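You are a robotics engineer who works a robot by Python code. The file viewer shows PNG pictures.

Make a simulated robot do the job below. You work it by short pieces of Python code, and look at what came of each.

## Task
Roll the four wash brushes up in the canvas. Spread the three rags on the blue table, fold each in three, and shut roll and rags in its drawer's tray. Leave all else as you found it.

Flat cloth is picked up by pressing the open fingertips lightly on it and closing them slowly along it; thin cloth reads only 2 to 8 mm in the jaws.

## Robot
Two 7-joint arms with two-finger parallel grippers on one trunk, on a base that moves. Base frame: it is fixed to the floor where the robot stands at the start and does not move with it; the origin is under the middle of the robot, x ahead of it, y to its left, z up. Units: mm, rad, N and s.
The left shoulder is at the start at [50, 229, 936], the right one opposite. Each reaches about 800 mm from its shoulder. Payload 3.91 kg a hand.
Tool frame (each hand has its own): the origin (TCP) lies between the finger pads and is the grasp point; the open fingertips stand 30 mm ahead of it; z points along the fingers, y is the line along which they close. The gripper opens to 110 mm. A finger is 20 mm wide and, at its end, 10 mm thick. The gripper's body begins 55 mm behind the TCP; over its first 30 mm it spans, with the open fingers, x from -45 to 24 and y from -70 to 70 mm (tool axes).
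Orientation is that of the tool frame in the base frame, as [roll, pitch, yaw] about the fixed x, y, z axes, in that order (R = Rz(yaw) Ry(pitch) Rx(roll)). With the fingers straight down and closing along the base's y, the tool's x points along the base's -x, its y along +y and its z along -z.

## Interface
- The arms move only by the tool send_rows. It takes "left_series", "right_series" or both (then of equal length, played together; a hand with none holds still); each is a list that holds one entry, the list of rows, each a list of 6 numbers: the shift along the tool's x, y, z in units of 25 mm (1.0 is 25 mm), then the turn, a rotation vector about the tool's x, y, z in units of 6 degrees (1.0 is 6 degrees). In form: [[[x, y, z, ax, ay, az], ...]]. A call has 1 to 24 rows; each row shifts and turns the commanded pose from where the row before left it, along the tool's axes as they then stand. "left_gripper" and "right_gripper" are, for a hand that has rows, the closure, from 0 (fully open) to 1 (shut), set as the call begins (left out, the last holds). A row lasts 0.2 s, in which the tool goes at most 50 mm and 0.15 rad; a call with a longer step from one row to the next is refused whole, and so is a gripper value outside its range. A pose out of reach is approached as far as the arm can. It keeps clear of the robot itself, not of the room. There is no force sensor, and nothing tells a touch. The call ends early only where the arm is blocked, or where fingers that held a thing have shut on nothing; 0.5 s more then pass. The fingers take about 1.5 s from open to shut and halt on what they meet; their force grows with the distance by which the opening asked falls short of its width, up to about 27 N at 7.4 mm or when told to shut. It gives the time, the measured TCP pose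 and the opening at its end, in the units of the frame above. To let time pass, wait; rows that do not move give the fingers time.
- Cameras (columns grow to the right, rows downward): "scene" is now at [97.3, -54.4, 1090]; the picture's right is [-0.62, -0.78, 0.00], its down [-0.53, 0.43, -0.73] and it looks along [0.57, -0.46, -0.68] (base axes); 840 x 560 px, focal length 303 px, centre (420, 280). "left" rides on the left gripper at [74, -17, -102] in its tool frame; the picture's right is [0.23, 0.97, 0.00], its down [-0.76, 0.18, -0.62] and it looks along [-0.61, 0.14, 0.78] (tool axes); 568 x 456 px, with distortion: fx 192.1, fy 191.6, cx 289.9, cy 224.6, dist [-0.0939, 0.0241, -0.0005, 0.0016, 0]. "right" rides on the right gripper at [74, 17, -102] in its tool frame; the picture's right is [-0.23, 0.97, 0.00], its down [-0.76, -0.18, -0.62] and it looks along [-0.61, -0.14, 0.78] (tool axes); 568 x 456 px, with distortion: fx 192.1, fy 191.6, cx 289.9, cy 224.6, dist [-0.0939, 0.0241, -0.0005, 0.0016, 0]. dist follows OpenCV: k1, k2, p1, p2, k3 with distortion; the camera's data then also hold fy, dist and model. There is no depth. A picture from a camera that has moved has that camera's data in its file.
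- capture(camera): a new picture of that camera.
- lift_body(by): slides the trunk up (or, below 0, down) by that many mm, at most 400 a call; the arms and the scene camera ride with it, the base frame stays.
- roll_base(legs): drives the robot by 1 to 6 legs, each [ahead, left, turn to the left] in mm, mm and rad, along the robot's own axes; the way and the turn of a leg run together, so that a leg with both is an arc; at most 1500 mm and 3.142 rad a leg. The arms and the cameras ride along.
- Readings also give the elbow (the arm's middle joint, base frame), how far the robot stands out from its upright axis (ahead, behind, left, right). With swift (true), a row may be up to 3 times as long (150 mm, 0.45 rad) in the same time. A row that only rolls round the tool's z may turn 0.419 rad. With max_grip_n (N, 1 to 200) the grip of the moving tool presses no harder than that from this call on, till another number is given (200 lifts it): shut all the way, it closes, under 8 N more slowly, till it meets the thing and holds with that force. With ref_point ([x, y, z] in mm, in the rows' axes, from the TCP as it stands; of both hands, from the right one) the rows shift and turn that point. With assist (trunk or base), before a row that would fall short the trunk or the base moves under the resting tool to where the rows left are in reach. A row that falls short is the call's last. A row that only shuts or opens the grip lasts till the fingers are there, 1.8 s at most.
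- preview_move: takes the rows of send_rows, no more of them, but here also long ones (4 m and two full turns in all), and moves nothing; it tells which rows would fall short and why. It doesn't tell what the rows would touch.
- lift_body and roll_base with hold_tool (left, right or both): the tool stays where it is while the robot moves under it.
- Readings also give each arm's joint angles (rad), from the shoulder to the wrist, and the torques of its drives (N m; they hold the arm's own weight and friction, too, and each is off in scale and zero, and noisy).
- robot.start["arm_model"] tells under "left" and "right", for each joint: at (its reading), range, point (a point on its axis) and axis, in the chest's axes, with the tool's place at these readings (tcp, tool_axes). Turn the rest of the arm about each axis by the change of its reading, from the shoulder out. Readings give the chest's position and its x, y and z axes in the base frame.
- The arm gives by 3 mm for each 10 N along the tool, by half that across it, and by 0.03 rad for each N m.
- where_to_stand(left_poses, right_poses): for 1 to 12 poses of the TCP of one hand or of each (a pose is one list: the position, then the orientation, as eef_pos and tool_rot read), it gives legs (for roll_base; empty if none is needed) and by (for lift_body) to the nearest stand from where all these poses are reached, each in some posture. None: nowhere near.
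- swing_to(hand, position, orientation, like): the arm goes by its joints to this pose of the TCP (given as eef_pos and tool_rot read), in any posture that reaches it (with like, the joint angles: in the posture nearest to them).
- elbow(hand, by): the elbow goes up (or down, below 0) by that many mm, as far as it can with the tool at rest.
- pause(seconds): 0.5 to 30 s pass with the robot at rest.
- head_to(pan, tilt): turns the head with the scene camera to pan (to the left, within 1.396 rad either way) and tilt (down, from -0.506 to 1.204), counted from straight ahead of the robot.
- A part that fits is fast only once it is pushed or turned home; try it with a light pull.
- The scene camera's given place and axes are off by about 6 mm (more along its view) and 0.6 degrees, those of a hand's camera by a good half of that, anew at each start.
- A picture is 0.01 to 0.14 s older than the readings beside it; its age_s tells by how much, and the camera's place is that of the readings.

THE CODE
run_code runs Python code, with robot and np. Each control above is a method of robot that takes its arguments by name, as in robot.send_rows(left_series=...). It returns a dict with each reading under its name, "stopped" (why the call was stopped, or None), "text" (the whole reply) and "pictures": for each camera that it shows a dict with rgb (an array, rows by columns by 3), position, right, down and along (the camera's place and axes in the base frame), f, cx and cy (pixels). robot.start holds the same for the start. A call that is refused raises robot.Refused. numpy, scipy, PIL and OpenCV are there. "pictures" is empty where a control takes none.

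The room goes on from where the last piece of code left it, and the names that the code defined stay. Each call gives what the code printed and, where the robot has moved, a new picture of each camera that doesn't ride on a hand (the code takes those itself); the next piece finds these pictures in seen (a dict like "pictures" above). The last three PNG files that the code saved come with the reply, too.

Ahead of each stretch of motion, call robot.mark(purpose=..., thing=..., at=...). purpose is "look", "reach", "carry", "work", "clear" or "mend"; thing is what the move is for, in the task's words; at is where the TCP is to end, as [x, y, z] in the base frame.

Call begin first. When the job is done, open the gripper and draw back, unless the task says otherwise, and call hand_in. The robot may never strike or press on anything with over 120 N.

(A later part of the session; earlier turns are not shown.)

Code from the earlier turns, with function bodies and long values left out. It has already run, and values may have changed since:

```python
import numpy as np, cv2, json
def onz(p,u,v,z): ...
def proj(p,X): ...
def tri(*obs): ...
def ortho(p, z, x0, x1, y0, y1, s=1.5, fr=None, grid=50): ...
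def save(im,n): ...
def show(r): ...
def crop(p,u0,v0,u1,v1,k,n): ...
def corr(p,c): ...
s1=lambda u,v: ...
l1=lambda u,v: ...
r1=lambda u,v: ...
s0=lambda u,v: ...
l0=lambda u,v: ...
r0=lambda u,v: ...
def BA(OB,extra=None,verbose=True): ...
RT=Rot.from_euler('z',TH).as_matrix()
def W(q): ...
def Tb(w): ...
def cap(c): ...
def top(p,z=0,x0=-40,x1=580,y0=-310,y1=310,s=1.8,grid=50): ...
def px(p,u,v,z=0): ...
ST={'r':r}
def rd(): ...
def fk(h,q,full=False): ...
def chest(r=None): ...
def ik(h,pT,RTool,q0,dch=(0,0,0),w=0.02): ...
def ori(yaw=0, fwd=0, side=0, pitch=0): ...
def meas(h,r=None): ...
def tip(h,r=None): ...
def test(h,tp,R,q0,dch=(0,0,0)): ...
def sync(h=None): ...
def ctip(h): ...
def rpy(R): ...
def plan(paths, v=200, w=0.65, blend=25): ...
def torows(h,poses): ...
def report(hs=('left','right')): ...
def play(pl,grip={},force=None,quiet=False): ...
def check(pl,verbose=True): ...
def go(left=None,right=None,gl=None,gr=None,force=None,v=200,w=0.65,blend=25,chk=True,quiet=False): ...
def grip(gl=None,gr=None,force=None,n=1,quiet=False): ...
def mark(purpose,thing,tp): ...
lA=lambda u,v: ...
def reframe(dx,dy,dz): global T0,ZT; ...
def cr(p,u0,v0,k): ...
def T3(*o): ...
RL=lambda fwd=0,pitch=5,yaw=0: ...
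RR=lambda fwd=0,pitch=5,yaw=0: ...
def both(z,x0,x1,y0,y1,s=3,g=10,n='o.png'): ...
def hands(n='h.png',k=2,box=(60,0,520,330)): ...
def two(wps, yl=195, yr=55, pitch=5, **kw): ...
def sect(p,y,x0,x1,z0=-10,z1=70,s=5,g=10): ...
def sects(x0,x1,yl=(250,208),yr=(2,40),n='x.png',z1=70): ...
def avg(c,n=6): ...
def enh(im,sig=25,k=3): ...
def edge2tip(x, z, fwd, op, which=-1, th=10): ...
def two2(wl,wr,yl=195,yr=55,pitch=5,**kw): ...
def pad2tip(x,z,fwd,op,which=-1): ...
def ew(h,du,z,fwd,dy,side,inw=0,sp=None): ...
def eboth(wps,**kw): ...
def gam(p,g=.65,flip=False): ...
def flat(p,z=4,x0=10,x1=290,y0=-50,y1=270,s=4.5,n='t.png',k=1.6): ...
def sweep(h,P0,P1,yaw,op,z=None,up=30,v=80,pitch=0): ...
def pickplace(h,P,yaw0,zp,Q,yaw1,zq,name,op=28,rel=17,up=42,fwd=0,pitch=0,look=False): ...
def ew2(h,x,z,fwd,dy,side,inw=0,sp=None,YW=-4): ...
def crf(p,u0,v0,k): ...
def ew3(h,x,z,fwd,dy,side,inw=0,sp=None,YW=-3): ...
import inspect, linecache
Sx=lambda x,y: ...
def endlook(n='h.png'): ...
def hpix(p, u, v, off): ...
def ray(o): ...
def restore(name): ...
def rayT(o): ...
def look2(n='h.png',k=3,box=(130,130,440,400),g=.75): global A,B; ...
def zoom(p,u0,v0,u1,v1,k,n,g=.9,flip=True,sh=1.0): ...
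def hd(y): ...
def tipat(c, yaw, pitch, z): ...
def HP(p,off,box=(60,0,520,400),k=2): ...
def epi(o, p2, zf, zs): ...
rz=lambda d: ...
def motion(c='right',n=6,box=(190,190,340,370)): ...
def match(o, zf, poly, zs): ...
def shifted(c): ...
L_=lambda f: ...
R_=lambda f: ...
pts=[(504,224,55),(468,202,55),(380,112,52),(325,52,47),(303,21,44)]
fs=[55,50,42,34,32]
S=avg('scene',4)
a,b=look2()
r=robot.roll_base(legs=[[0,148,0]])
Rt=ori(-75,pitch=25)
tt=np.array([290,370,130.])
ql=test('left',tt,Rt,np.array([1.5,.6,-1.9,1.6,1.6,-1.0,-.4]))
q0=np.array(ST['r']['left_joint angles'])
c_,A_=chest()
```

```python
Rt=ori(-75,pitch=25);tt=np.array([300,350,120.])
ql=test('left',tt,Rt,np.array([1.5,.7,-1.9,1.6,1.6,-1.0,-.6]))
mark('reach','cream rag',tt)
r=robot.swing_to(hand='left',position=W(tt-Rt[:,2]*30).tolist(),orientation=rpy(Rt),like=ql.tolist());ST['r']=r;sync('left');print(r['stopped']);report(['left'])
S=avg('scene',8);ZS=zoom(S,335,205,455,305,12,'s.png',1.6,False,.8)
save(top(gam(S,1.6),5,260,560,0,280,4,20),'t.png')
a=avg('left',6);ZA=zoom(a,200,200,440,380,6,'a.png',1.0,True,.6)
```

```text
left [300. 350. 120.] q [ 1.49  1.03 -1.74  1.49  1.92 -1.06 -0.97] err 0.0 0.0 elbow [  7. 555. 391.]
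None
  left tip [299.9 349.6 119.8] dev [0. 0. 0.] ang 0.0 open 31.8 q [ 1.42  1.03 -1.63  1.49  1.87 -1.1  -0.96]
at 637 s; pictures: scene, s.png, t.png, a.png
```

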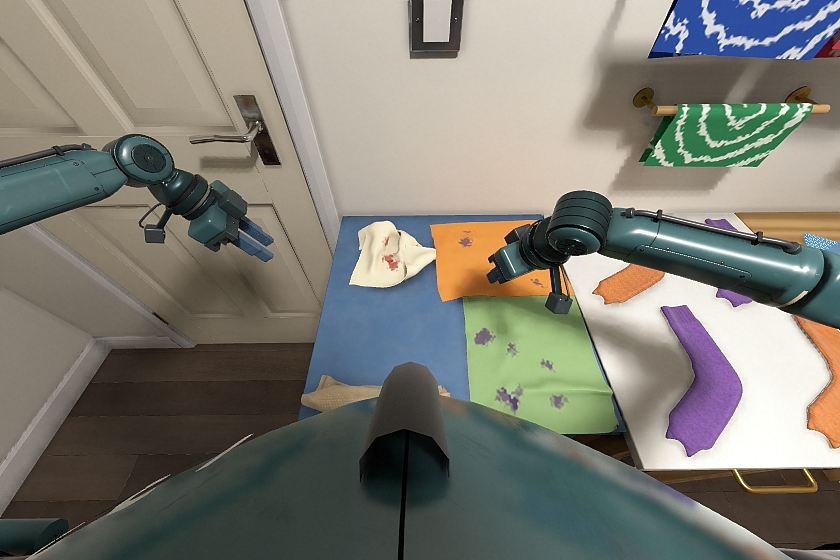

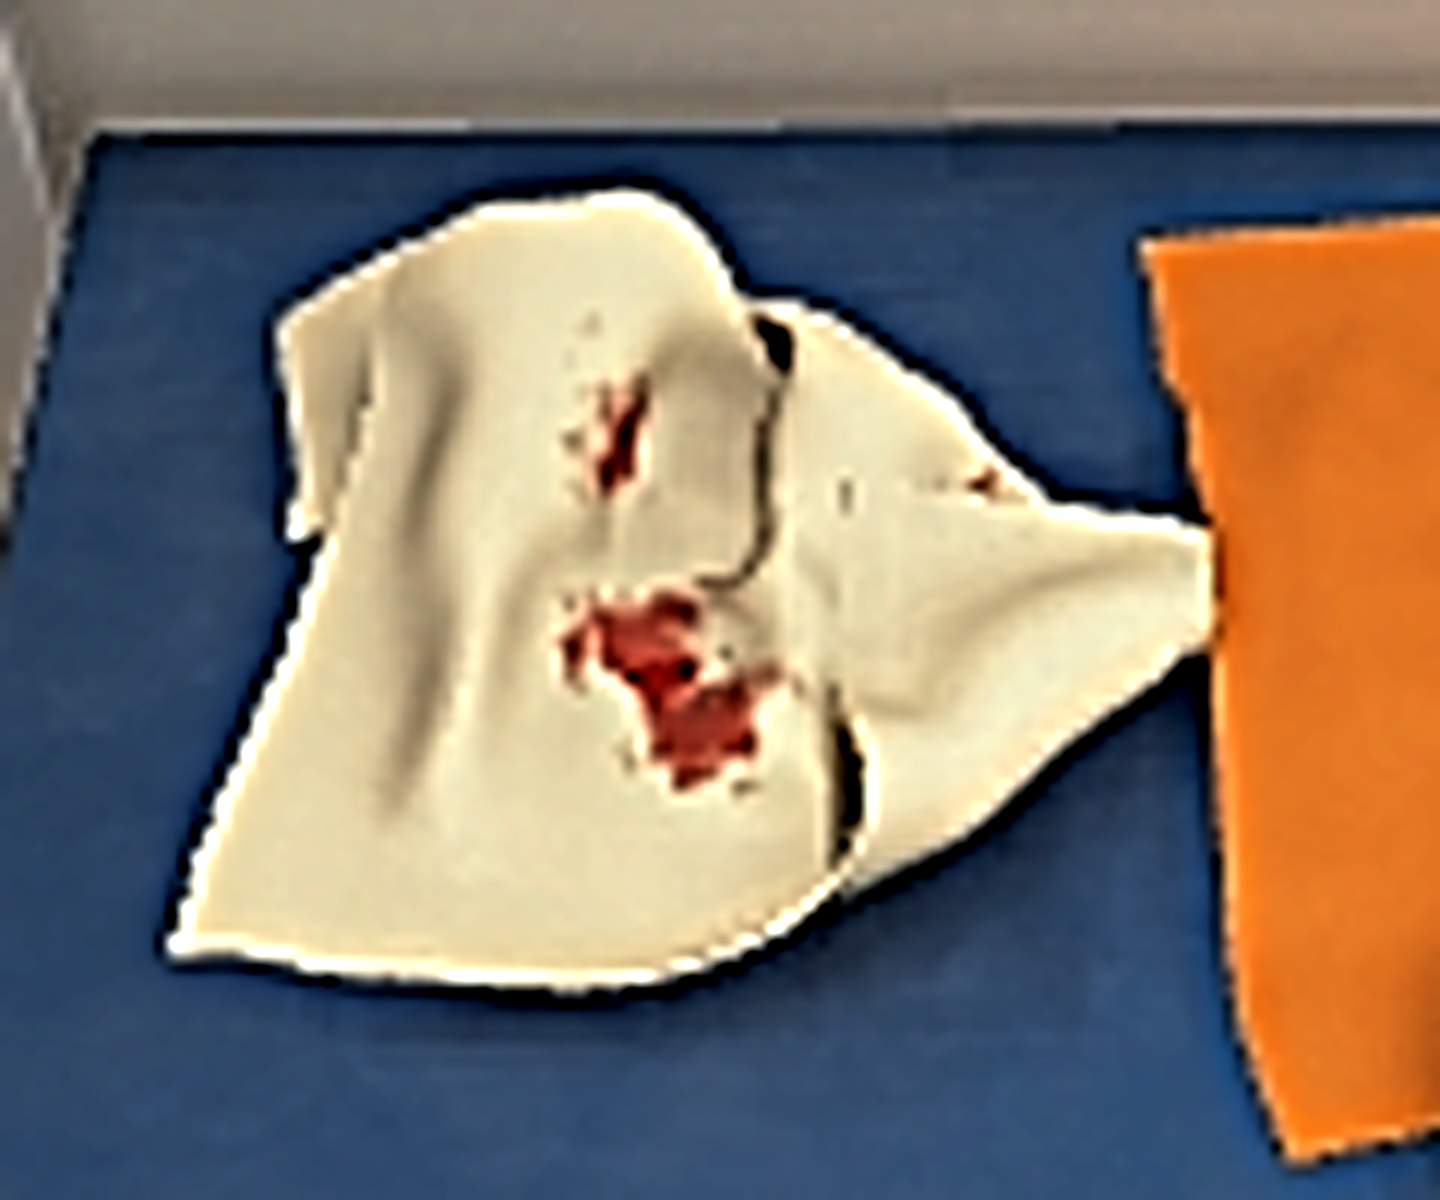

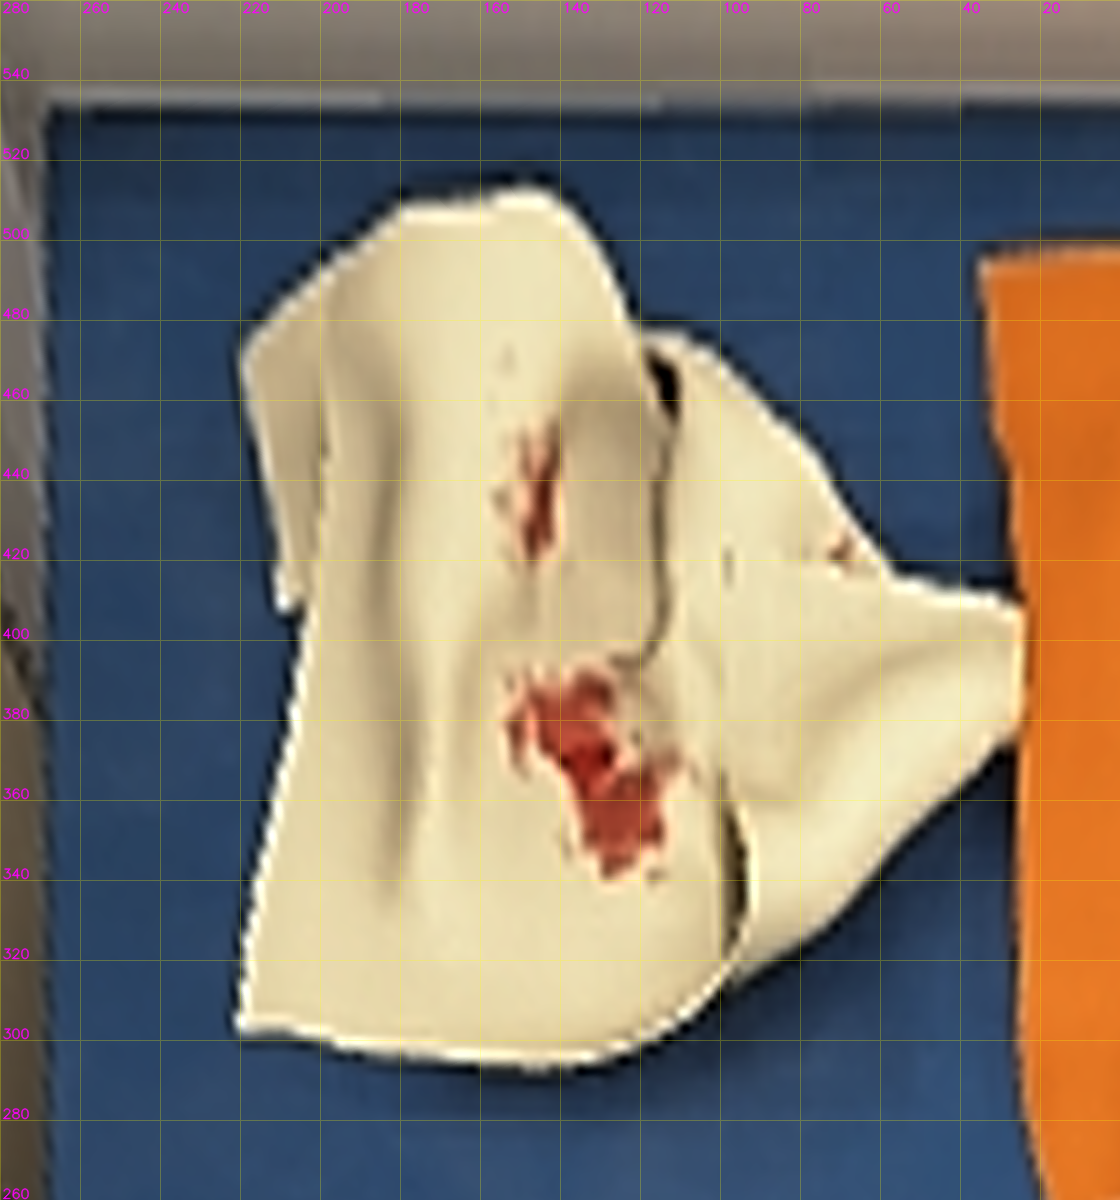

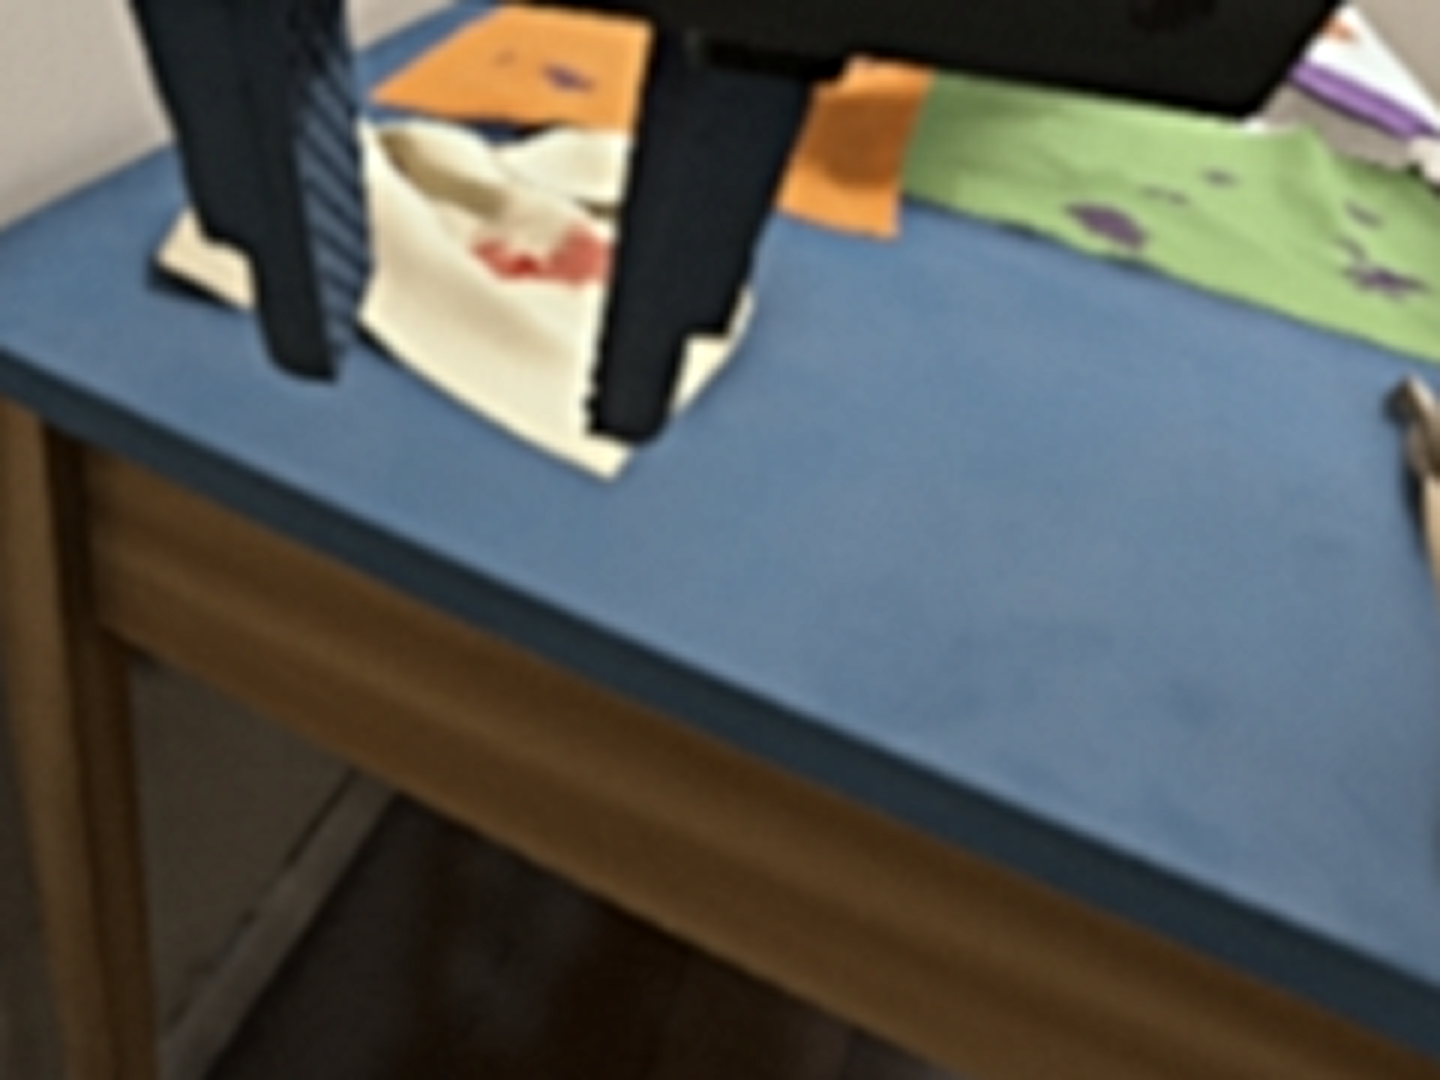

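```python
Ca,e_=T3(ZS(165,950),ZA(610,478));print(Ca,e_)
R1=ori(-24,pitch=22)
PR=tipat(Ca+np.array([18,-22,0]),-24,22,-0.8);print(PR)
mark('reach','cream rag',PR)
go(right=[([270,120,70],ori(-10,pitch=23)),(PR+[-4,0,28],R1),(PR,R1,60)],blend=18)
b=avg('right',2);ZB=zoom(b,170,170,400,330,4,'b0.png',1.3)
grip(gr=0,force=20)
b=avg('right',2);ZB=zoom(b,170,170,400,330,4,'b.png',1.3)
```

```text
[307.5 223.7  -2.5] [1.0, 1.0]
[333.97 197.93   2.95]
check right rows 11 worst 10.6 qend [ 1.13 -0.4  -1.57  0.57  0.8  -1.24  1.53] q4min 0.57
Traceback (most recent call last):
  File "code187", line 5, in <module>
    go(right=[([270,120,70],ori(-10,pitch=23)),(PR+[-4,0,28],R1),(PR,R1,60)],blend=18)
    ~~^^^^^^^^^^^^^^^^^^^^^^^^^^^^^^^^^^^^^^^^^^^^^^^^^^^^^^^^^^^^^^^^^^^^^^^^^^^^^^^^
  File "code12", line 73, in go
    if chk and not check(pl,False): check(pl); raise RuntimeError('not in reach')
                                               ^^^^^^^^^^^^^^^^^^^^^^^^^^^^^^^^^^
RuntimeError: not in reach
at 637 s; pictures: none, as the robot has not moved
```

```python
Ca=np.array([304.5,222,2])
for yw,pt in [(-10,24),(-5,26),(0,24),(0,30),(10,24)]:
    PR=tipat(Ca+np.array([14,-25,0]),yw,pt,-0.8);R1=ori(yw,pitch=pt);print(yw,pt,end=' ')
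    check(plan({'right':[([270,120,70],ori(5,pitch=24)),(PR+[-4,0,28],R1),(PR,R1,60)]},200,.65,18))
```

```text
-10 24 check right rows 10 worst 0.0 qend [ 1.06 -0.36 -1.45  0.67  0.63 -1.25  1.32] q4min 0.67
-5 26 check right rows 10 worst 0.0 qend [ 1.06 -0.3  -1.48  0.76  0.61 -1.23  1.29] q4min 0.76
0 24 check right rows 10 worst 0.0 qend [ 1.06 -0.28 -1.47  0.77  0.66 -1.21  1.18] q4min 0.77
0 30 check right rows 10 worst 0.0 qend [ 1.04 -0.25 -1.52  0.88  0.55 -1.21  1.3 ] q4min 0.88
10 24 check right rows 10 worst 0.0 qend [ 1.06 -0.23 -1.48  0.85  0.7  -1.16  1.02] q4min 0.85
at 637 s; pictures: none, as the robot has not moved
```

```python
R1=ori(-8,pitch=22);PR=tipat(Ca+np.array([12,-25,0]),-8,22,-0.8)
mark('reach','cream rag',PR)
go(right=[([270,120,70],ori(5,pitch=24)),(PR+[-4,0,28],R1),(PR,R1,60)],blend=18)
grip(gr=0,force=20)
b=avg('right',2);ZB=zoom(b,170,170,400,330,4,'b.png',1.3)
if ST['r']['right_gripper_width']>1:
    mark('work','cream rag',[175,205,22])
    go(right=[(PR+[-15,2,18],R1),([175,205,22],R1)],v=90,blend=10)
    S=avg('scene',4);save(top(gam(S,1.6),5,120,560,0,280,3,20),'t.png')
    a=avg('left',4);ZA=zoom(a,180,200,440,380,6,'a.png',1.0,True,.6)
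```

```text
right tip [325.1 196.5   7.3] dev [-0.6  0.8  4.4] ang 0.4 open 31.8 q [ 1.06 -0.34 -1.42  0.68  0.65 -1.26  1.25]
  right tip [325.2 196.5   7.4] dev [-0.5  0.8  4.5] ang 0.3 open 2.2 q [ 1.06 -0.34 -1.42  0.69  0.64 -1.26  1.26]
  right tip [174.5 205.1  21.9] dev [-0.5  0.1 -0.1] ang 0.2 open 2.6 q [ 0.94 -0.18 -1.54  1.4   0.55 -1.64  1.67]
at 644 s; pictures: scene, b.png, t.png, a.png
```

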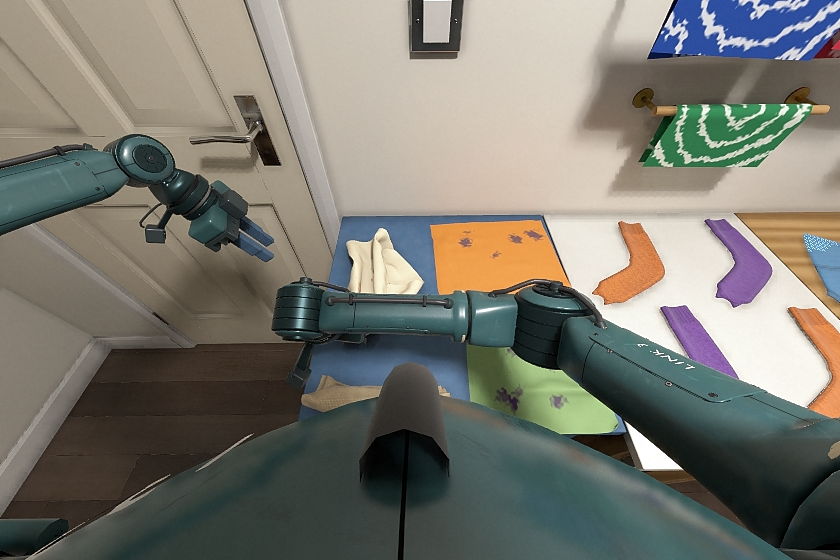

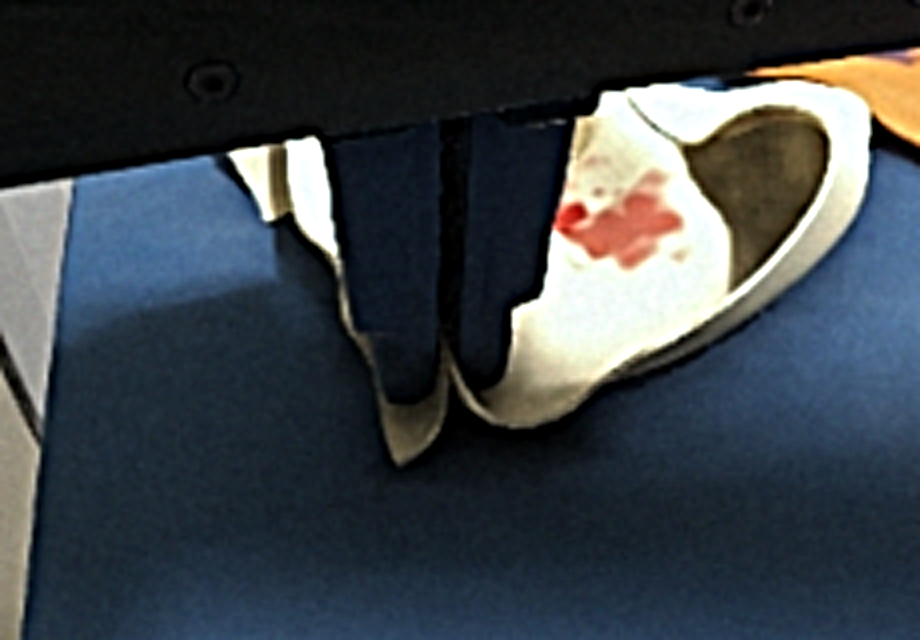

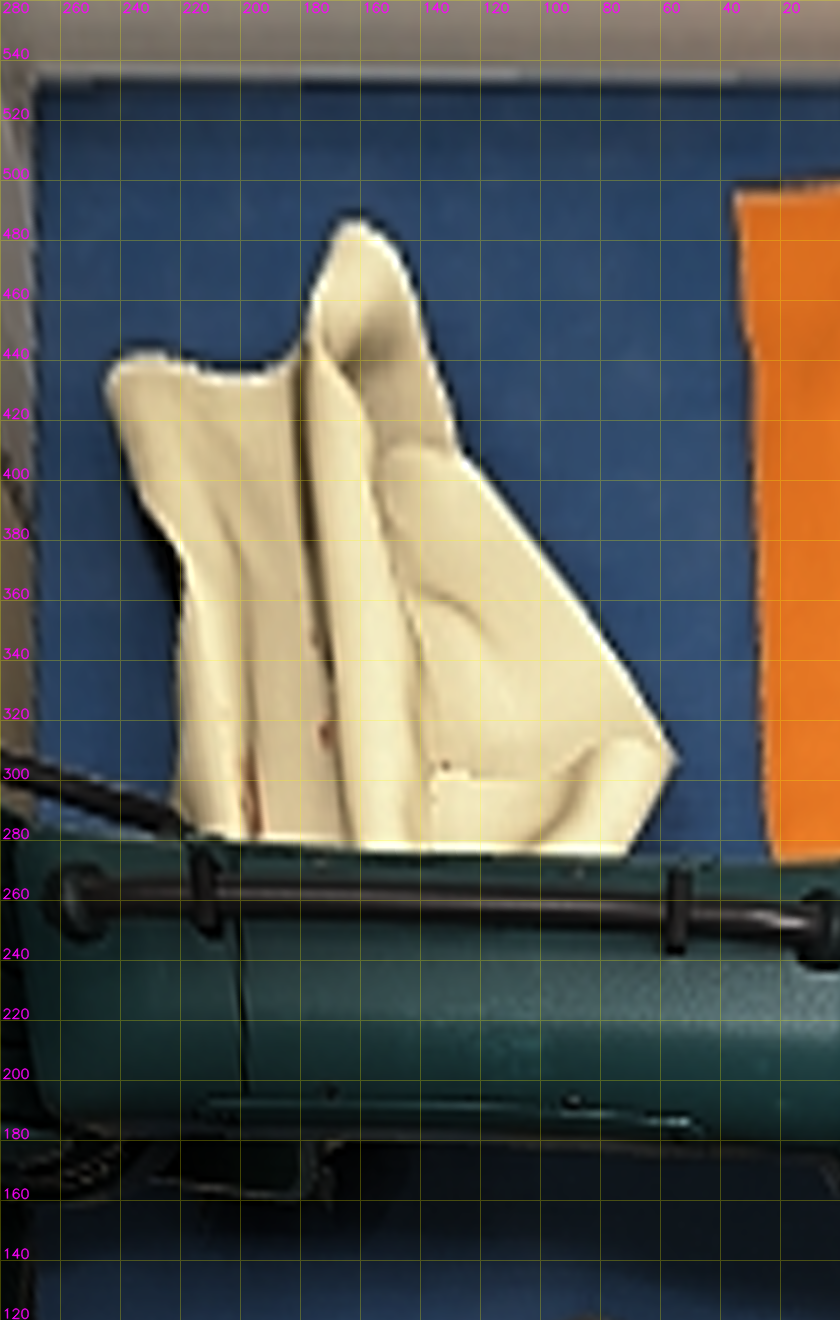

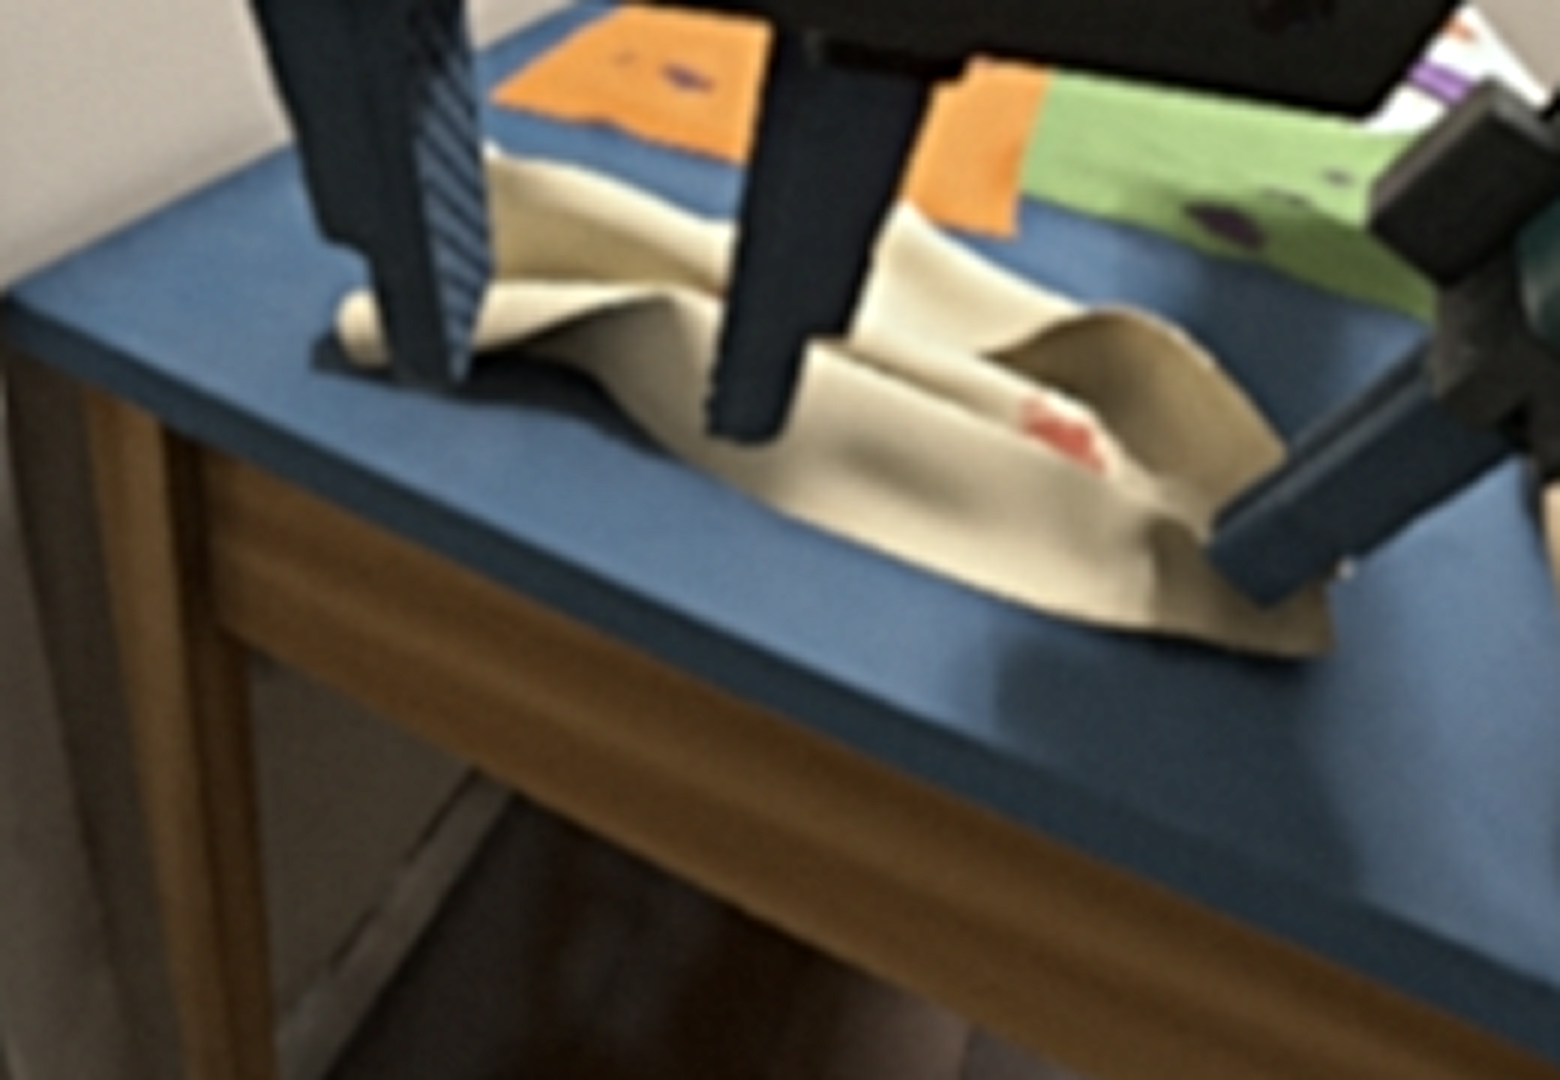

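```python
a0,ZA0=a,ZA
mark('reach','cream rag',[385,290,55])
go(left=[([372,292,58],ori(-80,pitch=35))])
S=avg('scene',6);ZS=zoom(S,335,215,440,300,13,'s.png',1.6,False,.8)
a=avg('left',6);ZA=zoom(a,170,190,440,350,6,'a.png',1.0,True,.6)
```

```text
left tip [372.  291.9  58.6] dev [-0.  -0.1  0.6] ang 0.3 open 31.8 q [ 1.25  0.69 -1.55  0.96  2.1  -1.06 -1.35]
at 650 s; pictures: scene, s.png, a.png
```

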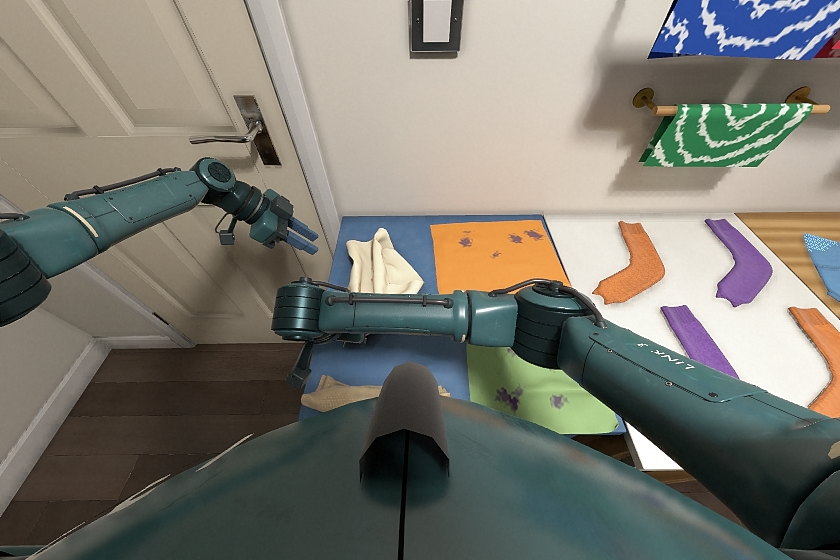

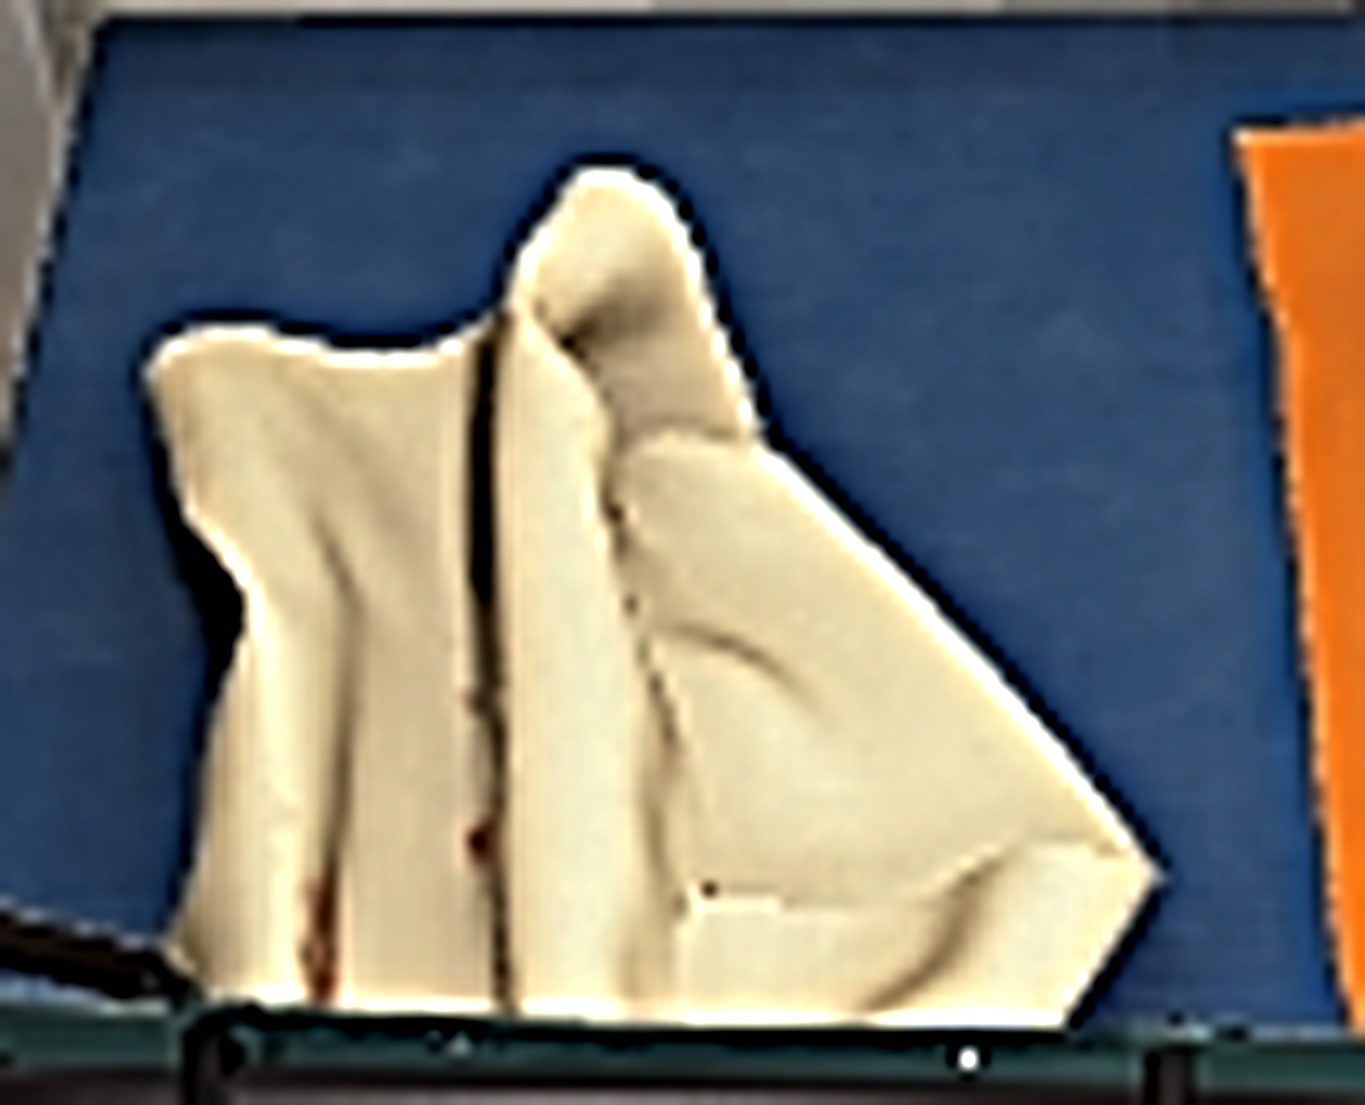

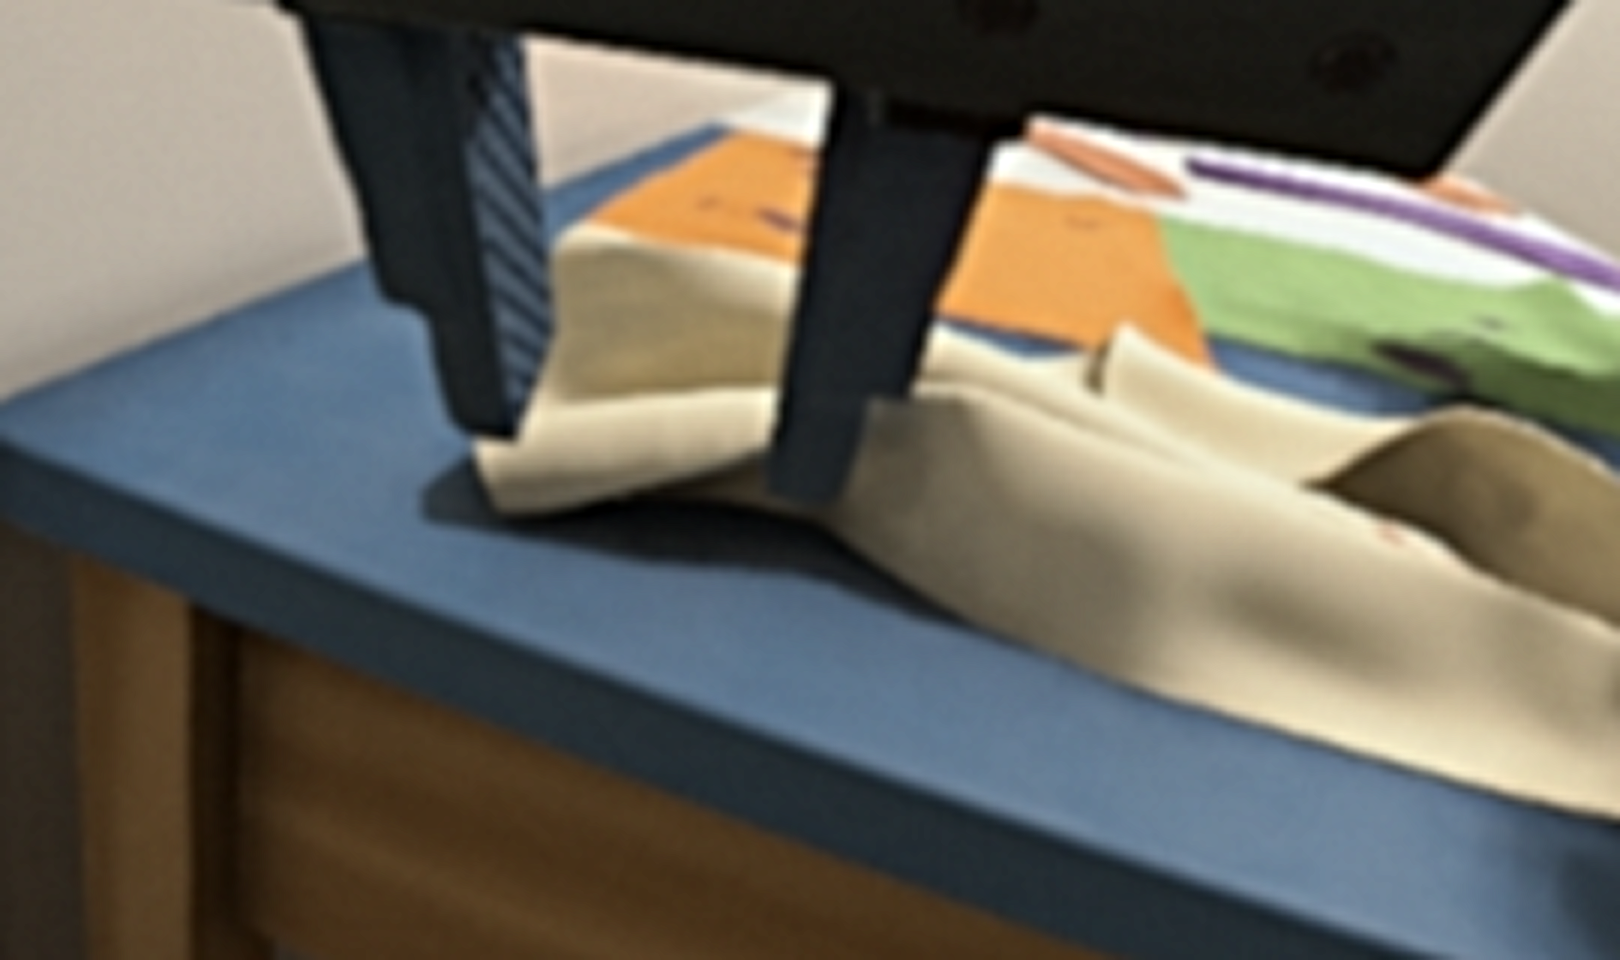

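```python
print('Cb',T3(ZA(500,515),ZA0(362,365)),T3(ZA(500,515),ZS(150,375)))
print('far rise',T3(ZA(473,445),ZA0(337,315),ZS(185,335)))
for uv in [(600,500),(700,497),(830,530),(1000,640)]: print(match(ZA(*uv),ZA0,[(365,365),(480,350),(560,360),(600,380),(680,460),(780,515),(1000,600)],0))
print('ridge',T3(ZA(965,395),ZA0(670,295)))
qr=np.array(ST['r']['right_joint angles']);ql=np.array(ST['r']['left_joint angles'])
for tp,R in [([135,45,235],ori(-8,pitch=22)),([135,150,120],ori(-8,pitch=22)),([135,248,8],ori(-8,pitch=22)),([135,248,8],ori(-8,pitch=10)),([135,248,8],ori(5,pitch=15))]: test('right',tp,R,qr)
for tp,R in [([405,228,3],ori(-95,pitch=12)),([405,228,3],ori(-85,pitch=15)),([405,228,3],ori(-80,pitch=20)),([380,45,235],ori(-85,pitch=20)),([380,248,6],ori(-85,pitch=15))]: test('left',tp,R,ql)
```

```text
Cb (array([417.1, 242.7,   1.1]), [0.6, 0.6]) (array([420.5, 243. ,   5.2]), [5.8, 5.8])
far rise (array([430. , 236.3,  11.4]), [2.6, 1.2, 2.1])
(array([403.4, 221.3,  -1.8]), 0.0)
(array([384.1, 210.8,   0.1]), 0.0)
(array([355.4, 206.6,  -0.8]), 0.0)
(array([316.6, 225. ,  -3.2]), 0.2)
ridge (array([334.9, 214.2,  41.1]), [1.0, 1.0])
right [135, 45, 235] q [ 1.38  0.27 -1.3   2.2   1.17 -2.01  1.89] err 0.0 0.0 elbow [ 125. -223.  354.]
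right [135, 150, 120] q [ 1.01 -0.04 -1.42  1.85  0.66 -1.97  1.76] err 0.0 0.0 elbow [  90. -127.  246.]
right [135, 248, 8] q [ 0.88 -0.32 -1.6   1.28  0.51 -1.64  1.73] err 0.0 0.0 elbow [ 48. -41. 224.]
right [135, 248, 8] q [ 0.88 -0.31 -1.47  1.21  0.67 -1.62  1.6 ] err 0.0 0.0 elbow [ 51. -44. 226.]
right [135, 248, 8] q [ 0.91 -0.27 -1.55  1.31  0.65 -1.56  1.47] err 0.0 0.0 elbow [ 59. -57. 228.]
left [405, 228, 3] q [ 1.27  0.07 -1.74  0.23  1.91 -1.23 -1.56] err 0.0 0.0 elbow [125. 302. 314.]
left [405, 228, 3] q [ 1.28  0.21 -1.73  0.47  1.91 -1.14 -1.31] err 0.0 0.0 elbow [123. 344. 317.]
left [405, 228, 3] q [ 1.27  0.29 -1.7   0.57  1.94 -1.07 -1.24] err 0.0 0.0 elbow [118. 368. 315.]
left [380, 45, 235] q [ 1.68  0.09 -1.68  0.83  1.96 -1.32 -0.78] err 0.0 0.0 elbow [138. 307. 439.]
left [380, 248, 6] q [ 1.31  0.4  -1.76  0.8   1.85 -1.08 -1.17] err 0.0 0.0 elbow [112. 401. 328.]
at 650 s; pictures: none, as the robot has not moved
```

```python
R0=ori(-76,pitch=20);PL=tipat((415,221),-76,20,-2)
mark('reach','cream rag',PL)
go(left=[(PL+[-3,8,40],R0),(PL,R0,60)],gl=36,blend=12)
a=avg('left',2);ZA=zoom(a,170,190,440,350,4,'a0.png',1.0,True,.6)
grip(gl=0,force=20)
a=avg('left',2);ZA=zoom(a,170,190,440,350,4,'a.png',1.0,True,.6)
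```

```text
left tip [418.1 212.2   3.8] dev [0.8 0.4 2.4] ang 0.5 open 35.9 q [ 1.25  0.2  -1.63  0.44  1.9  -1.08 -1.21]
  left tip [417.6 211.9   3.5] dev [0.3 0.  2.1] ang 0.3 open 3.3 q [ 1.25  0.19 -1.63  0.43  1.9  -1.09 -1.21]
at 655 s; pictures: scene, a0.png, a.png
```

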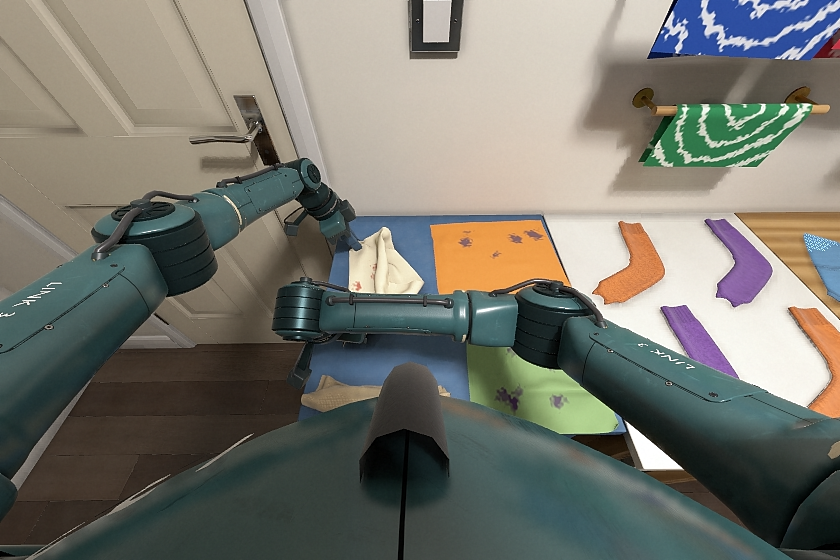

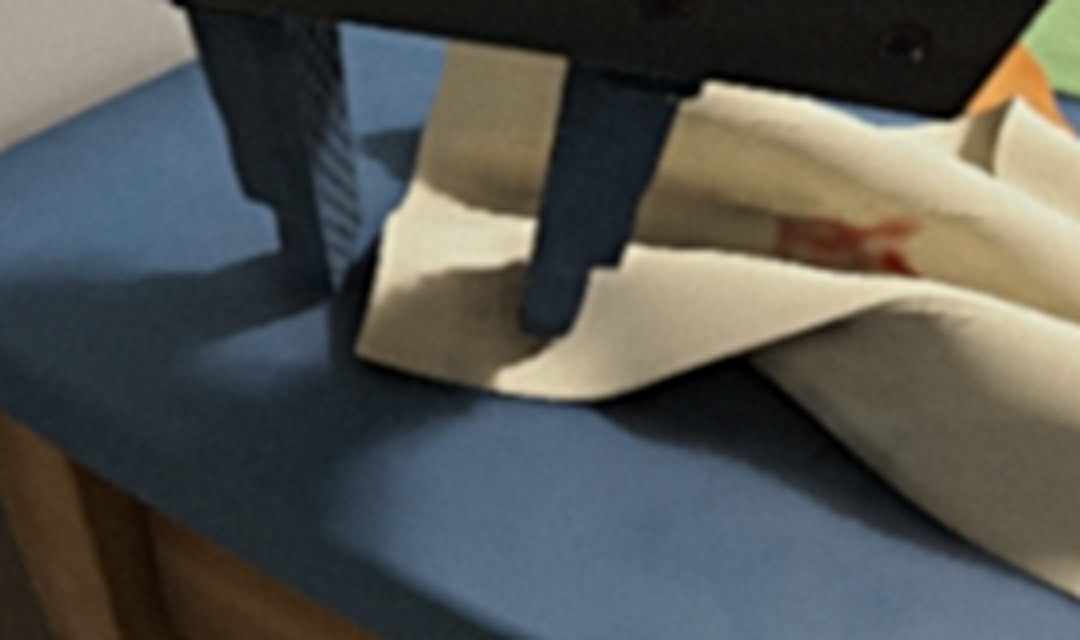

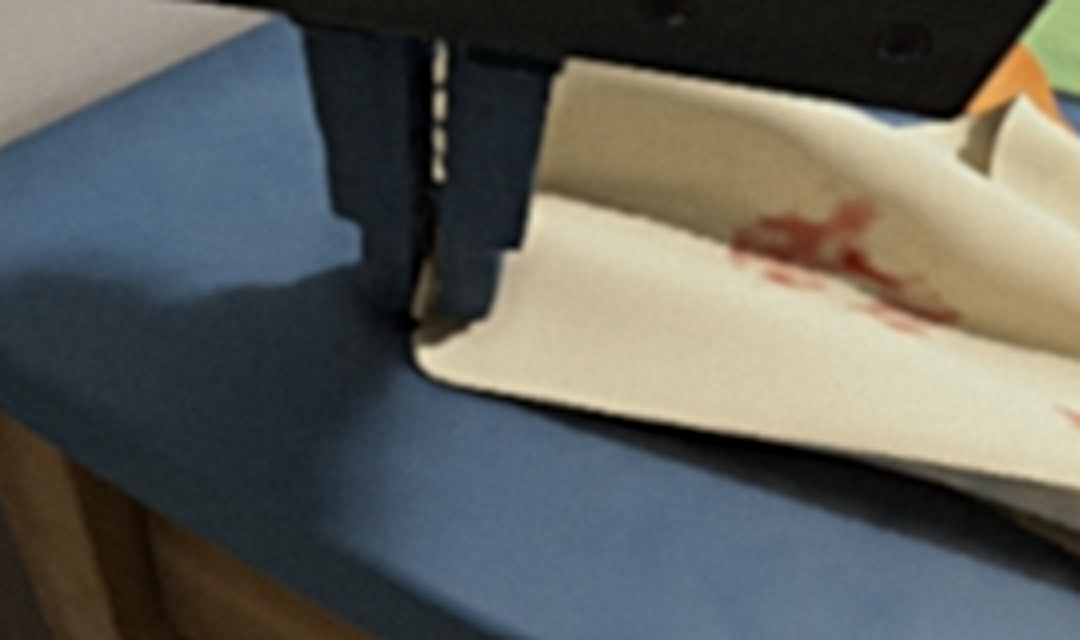

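```python
wl=[([408,205,110],ori(-80,pitch=20)),([395,150,215],ori(-84,pitch=20)),([388,55,258],ori(-86,pitch=20))]
wr=[([166,195,110],ori(-2,pitch=18)),([153,148,215],ori(5,pitch=14)),([146,55,258],ori(10,pitch=12))]
pl=plan({'left':wl,'right':wr},120,.6,40);ok=check(pl)
if ok:
    mark('work','cream rag',[388,55,258])
    go(left=wl,right=wr,v=120,blend=40)
    robot.pause(seconds=1)
    a,b=hands('h.png',2,(60,0,520,400))
```

```text
check left rows 14 worst 0.0 qend [ 1.69  0.08 -1.6   0.75  1.92 -1.4  -0.83] q4min 0.58
check right rows 14 worst 0.0 qend [ 1.33  0.27 -1.12  2.06  1.3  -2.01  1.45] q4min 1.44
  left tip [389.   56.8 259.7] dev [1.  1.8 1.7] ang 0.4 open 3.7 q [ 1.71  0.08 -1.65  0.74  1.97 -1.39 -0.84]
  right tip [146.   55.9 258.2] dev [0.  0.9 0.2] ang 0.3 open 2.6 q [ 1.6   0.35 -1.37  2.06  1.48 -1.74  1.5 ]
at 660 s; pictures: scene, h.png
```

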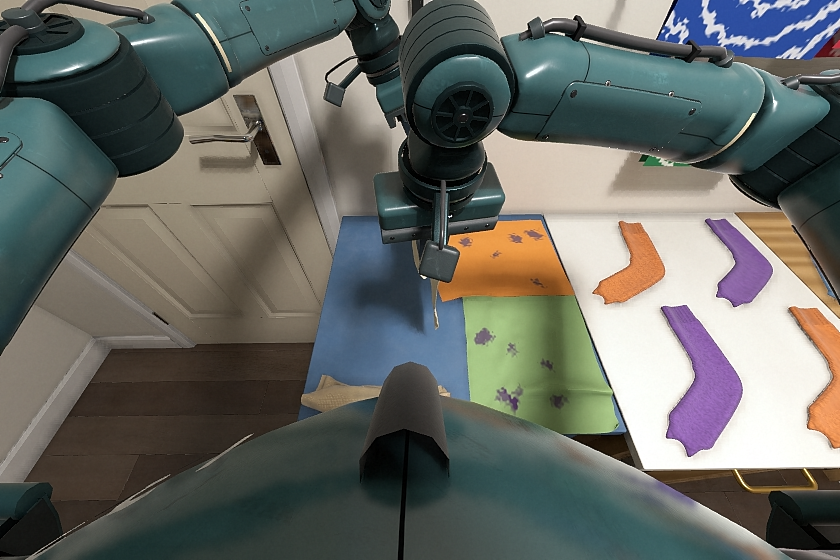

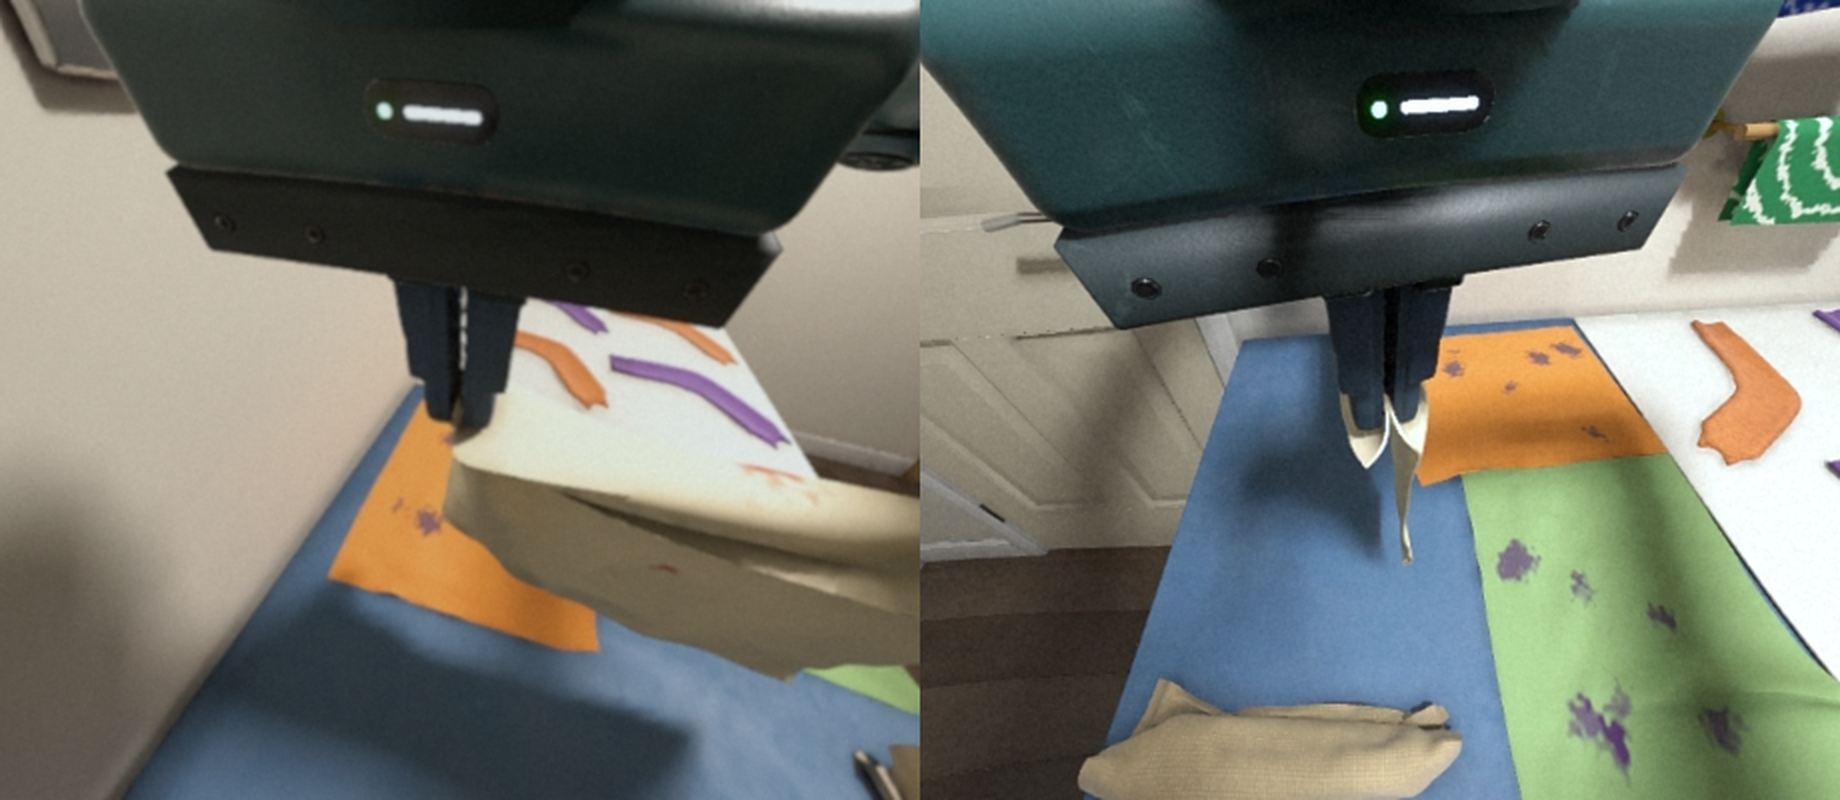

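```python
S=avg('scene',2);A=HP(a,0);B=HP(b,920)
print('near bottom',T3((S,437,327),B(1408,561),A(790,680)))
print('far bottom',[px(*A(447,520),z).round() for z in (40,60,80)])
a=avg('left',3);ZA=zoom(a,250,230,568,420,5,'a.png',.8,True,.6)
```

```text
near bottom (array([154.3,  36.2,  74. ]), [1.7, 6.2, 5.1])
far bottom [array([411., -32.,  40.]), array([408., -19.,  60.]), array([405.,  -7.,  80.])]
at 661 s; pictures: a.png
```

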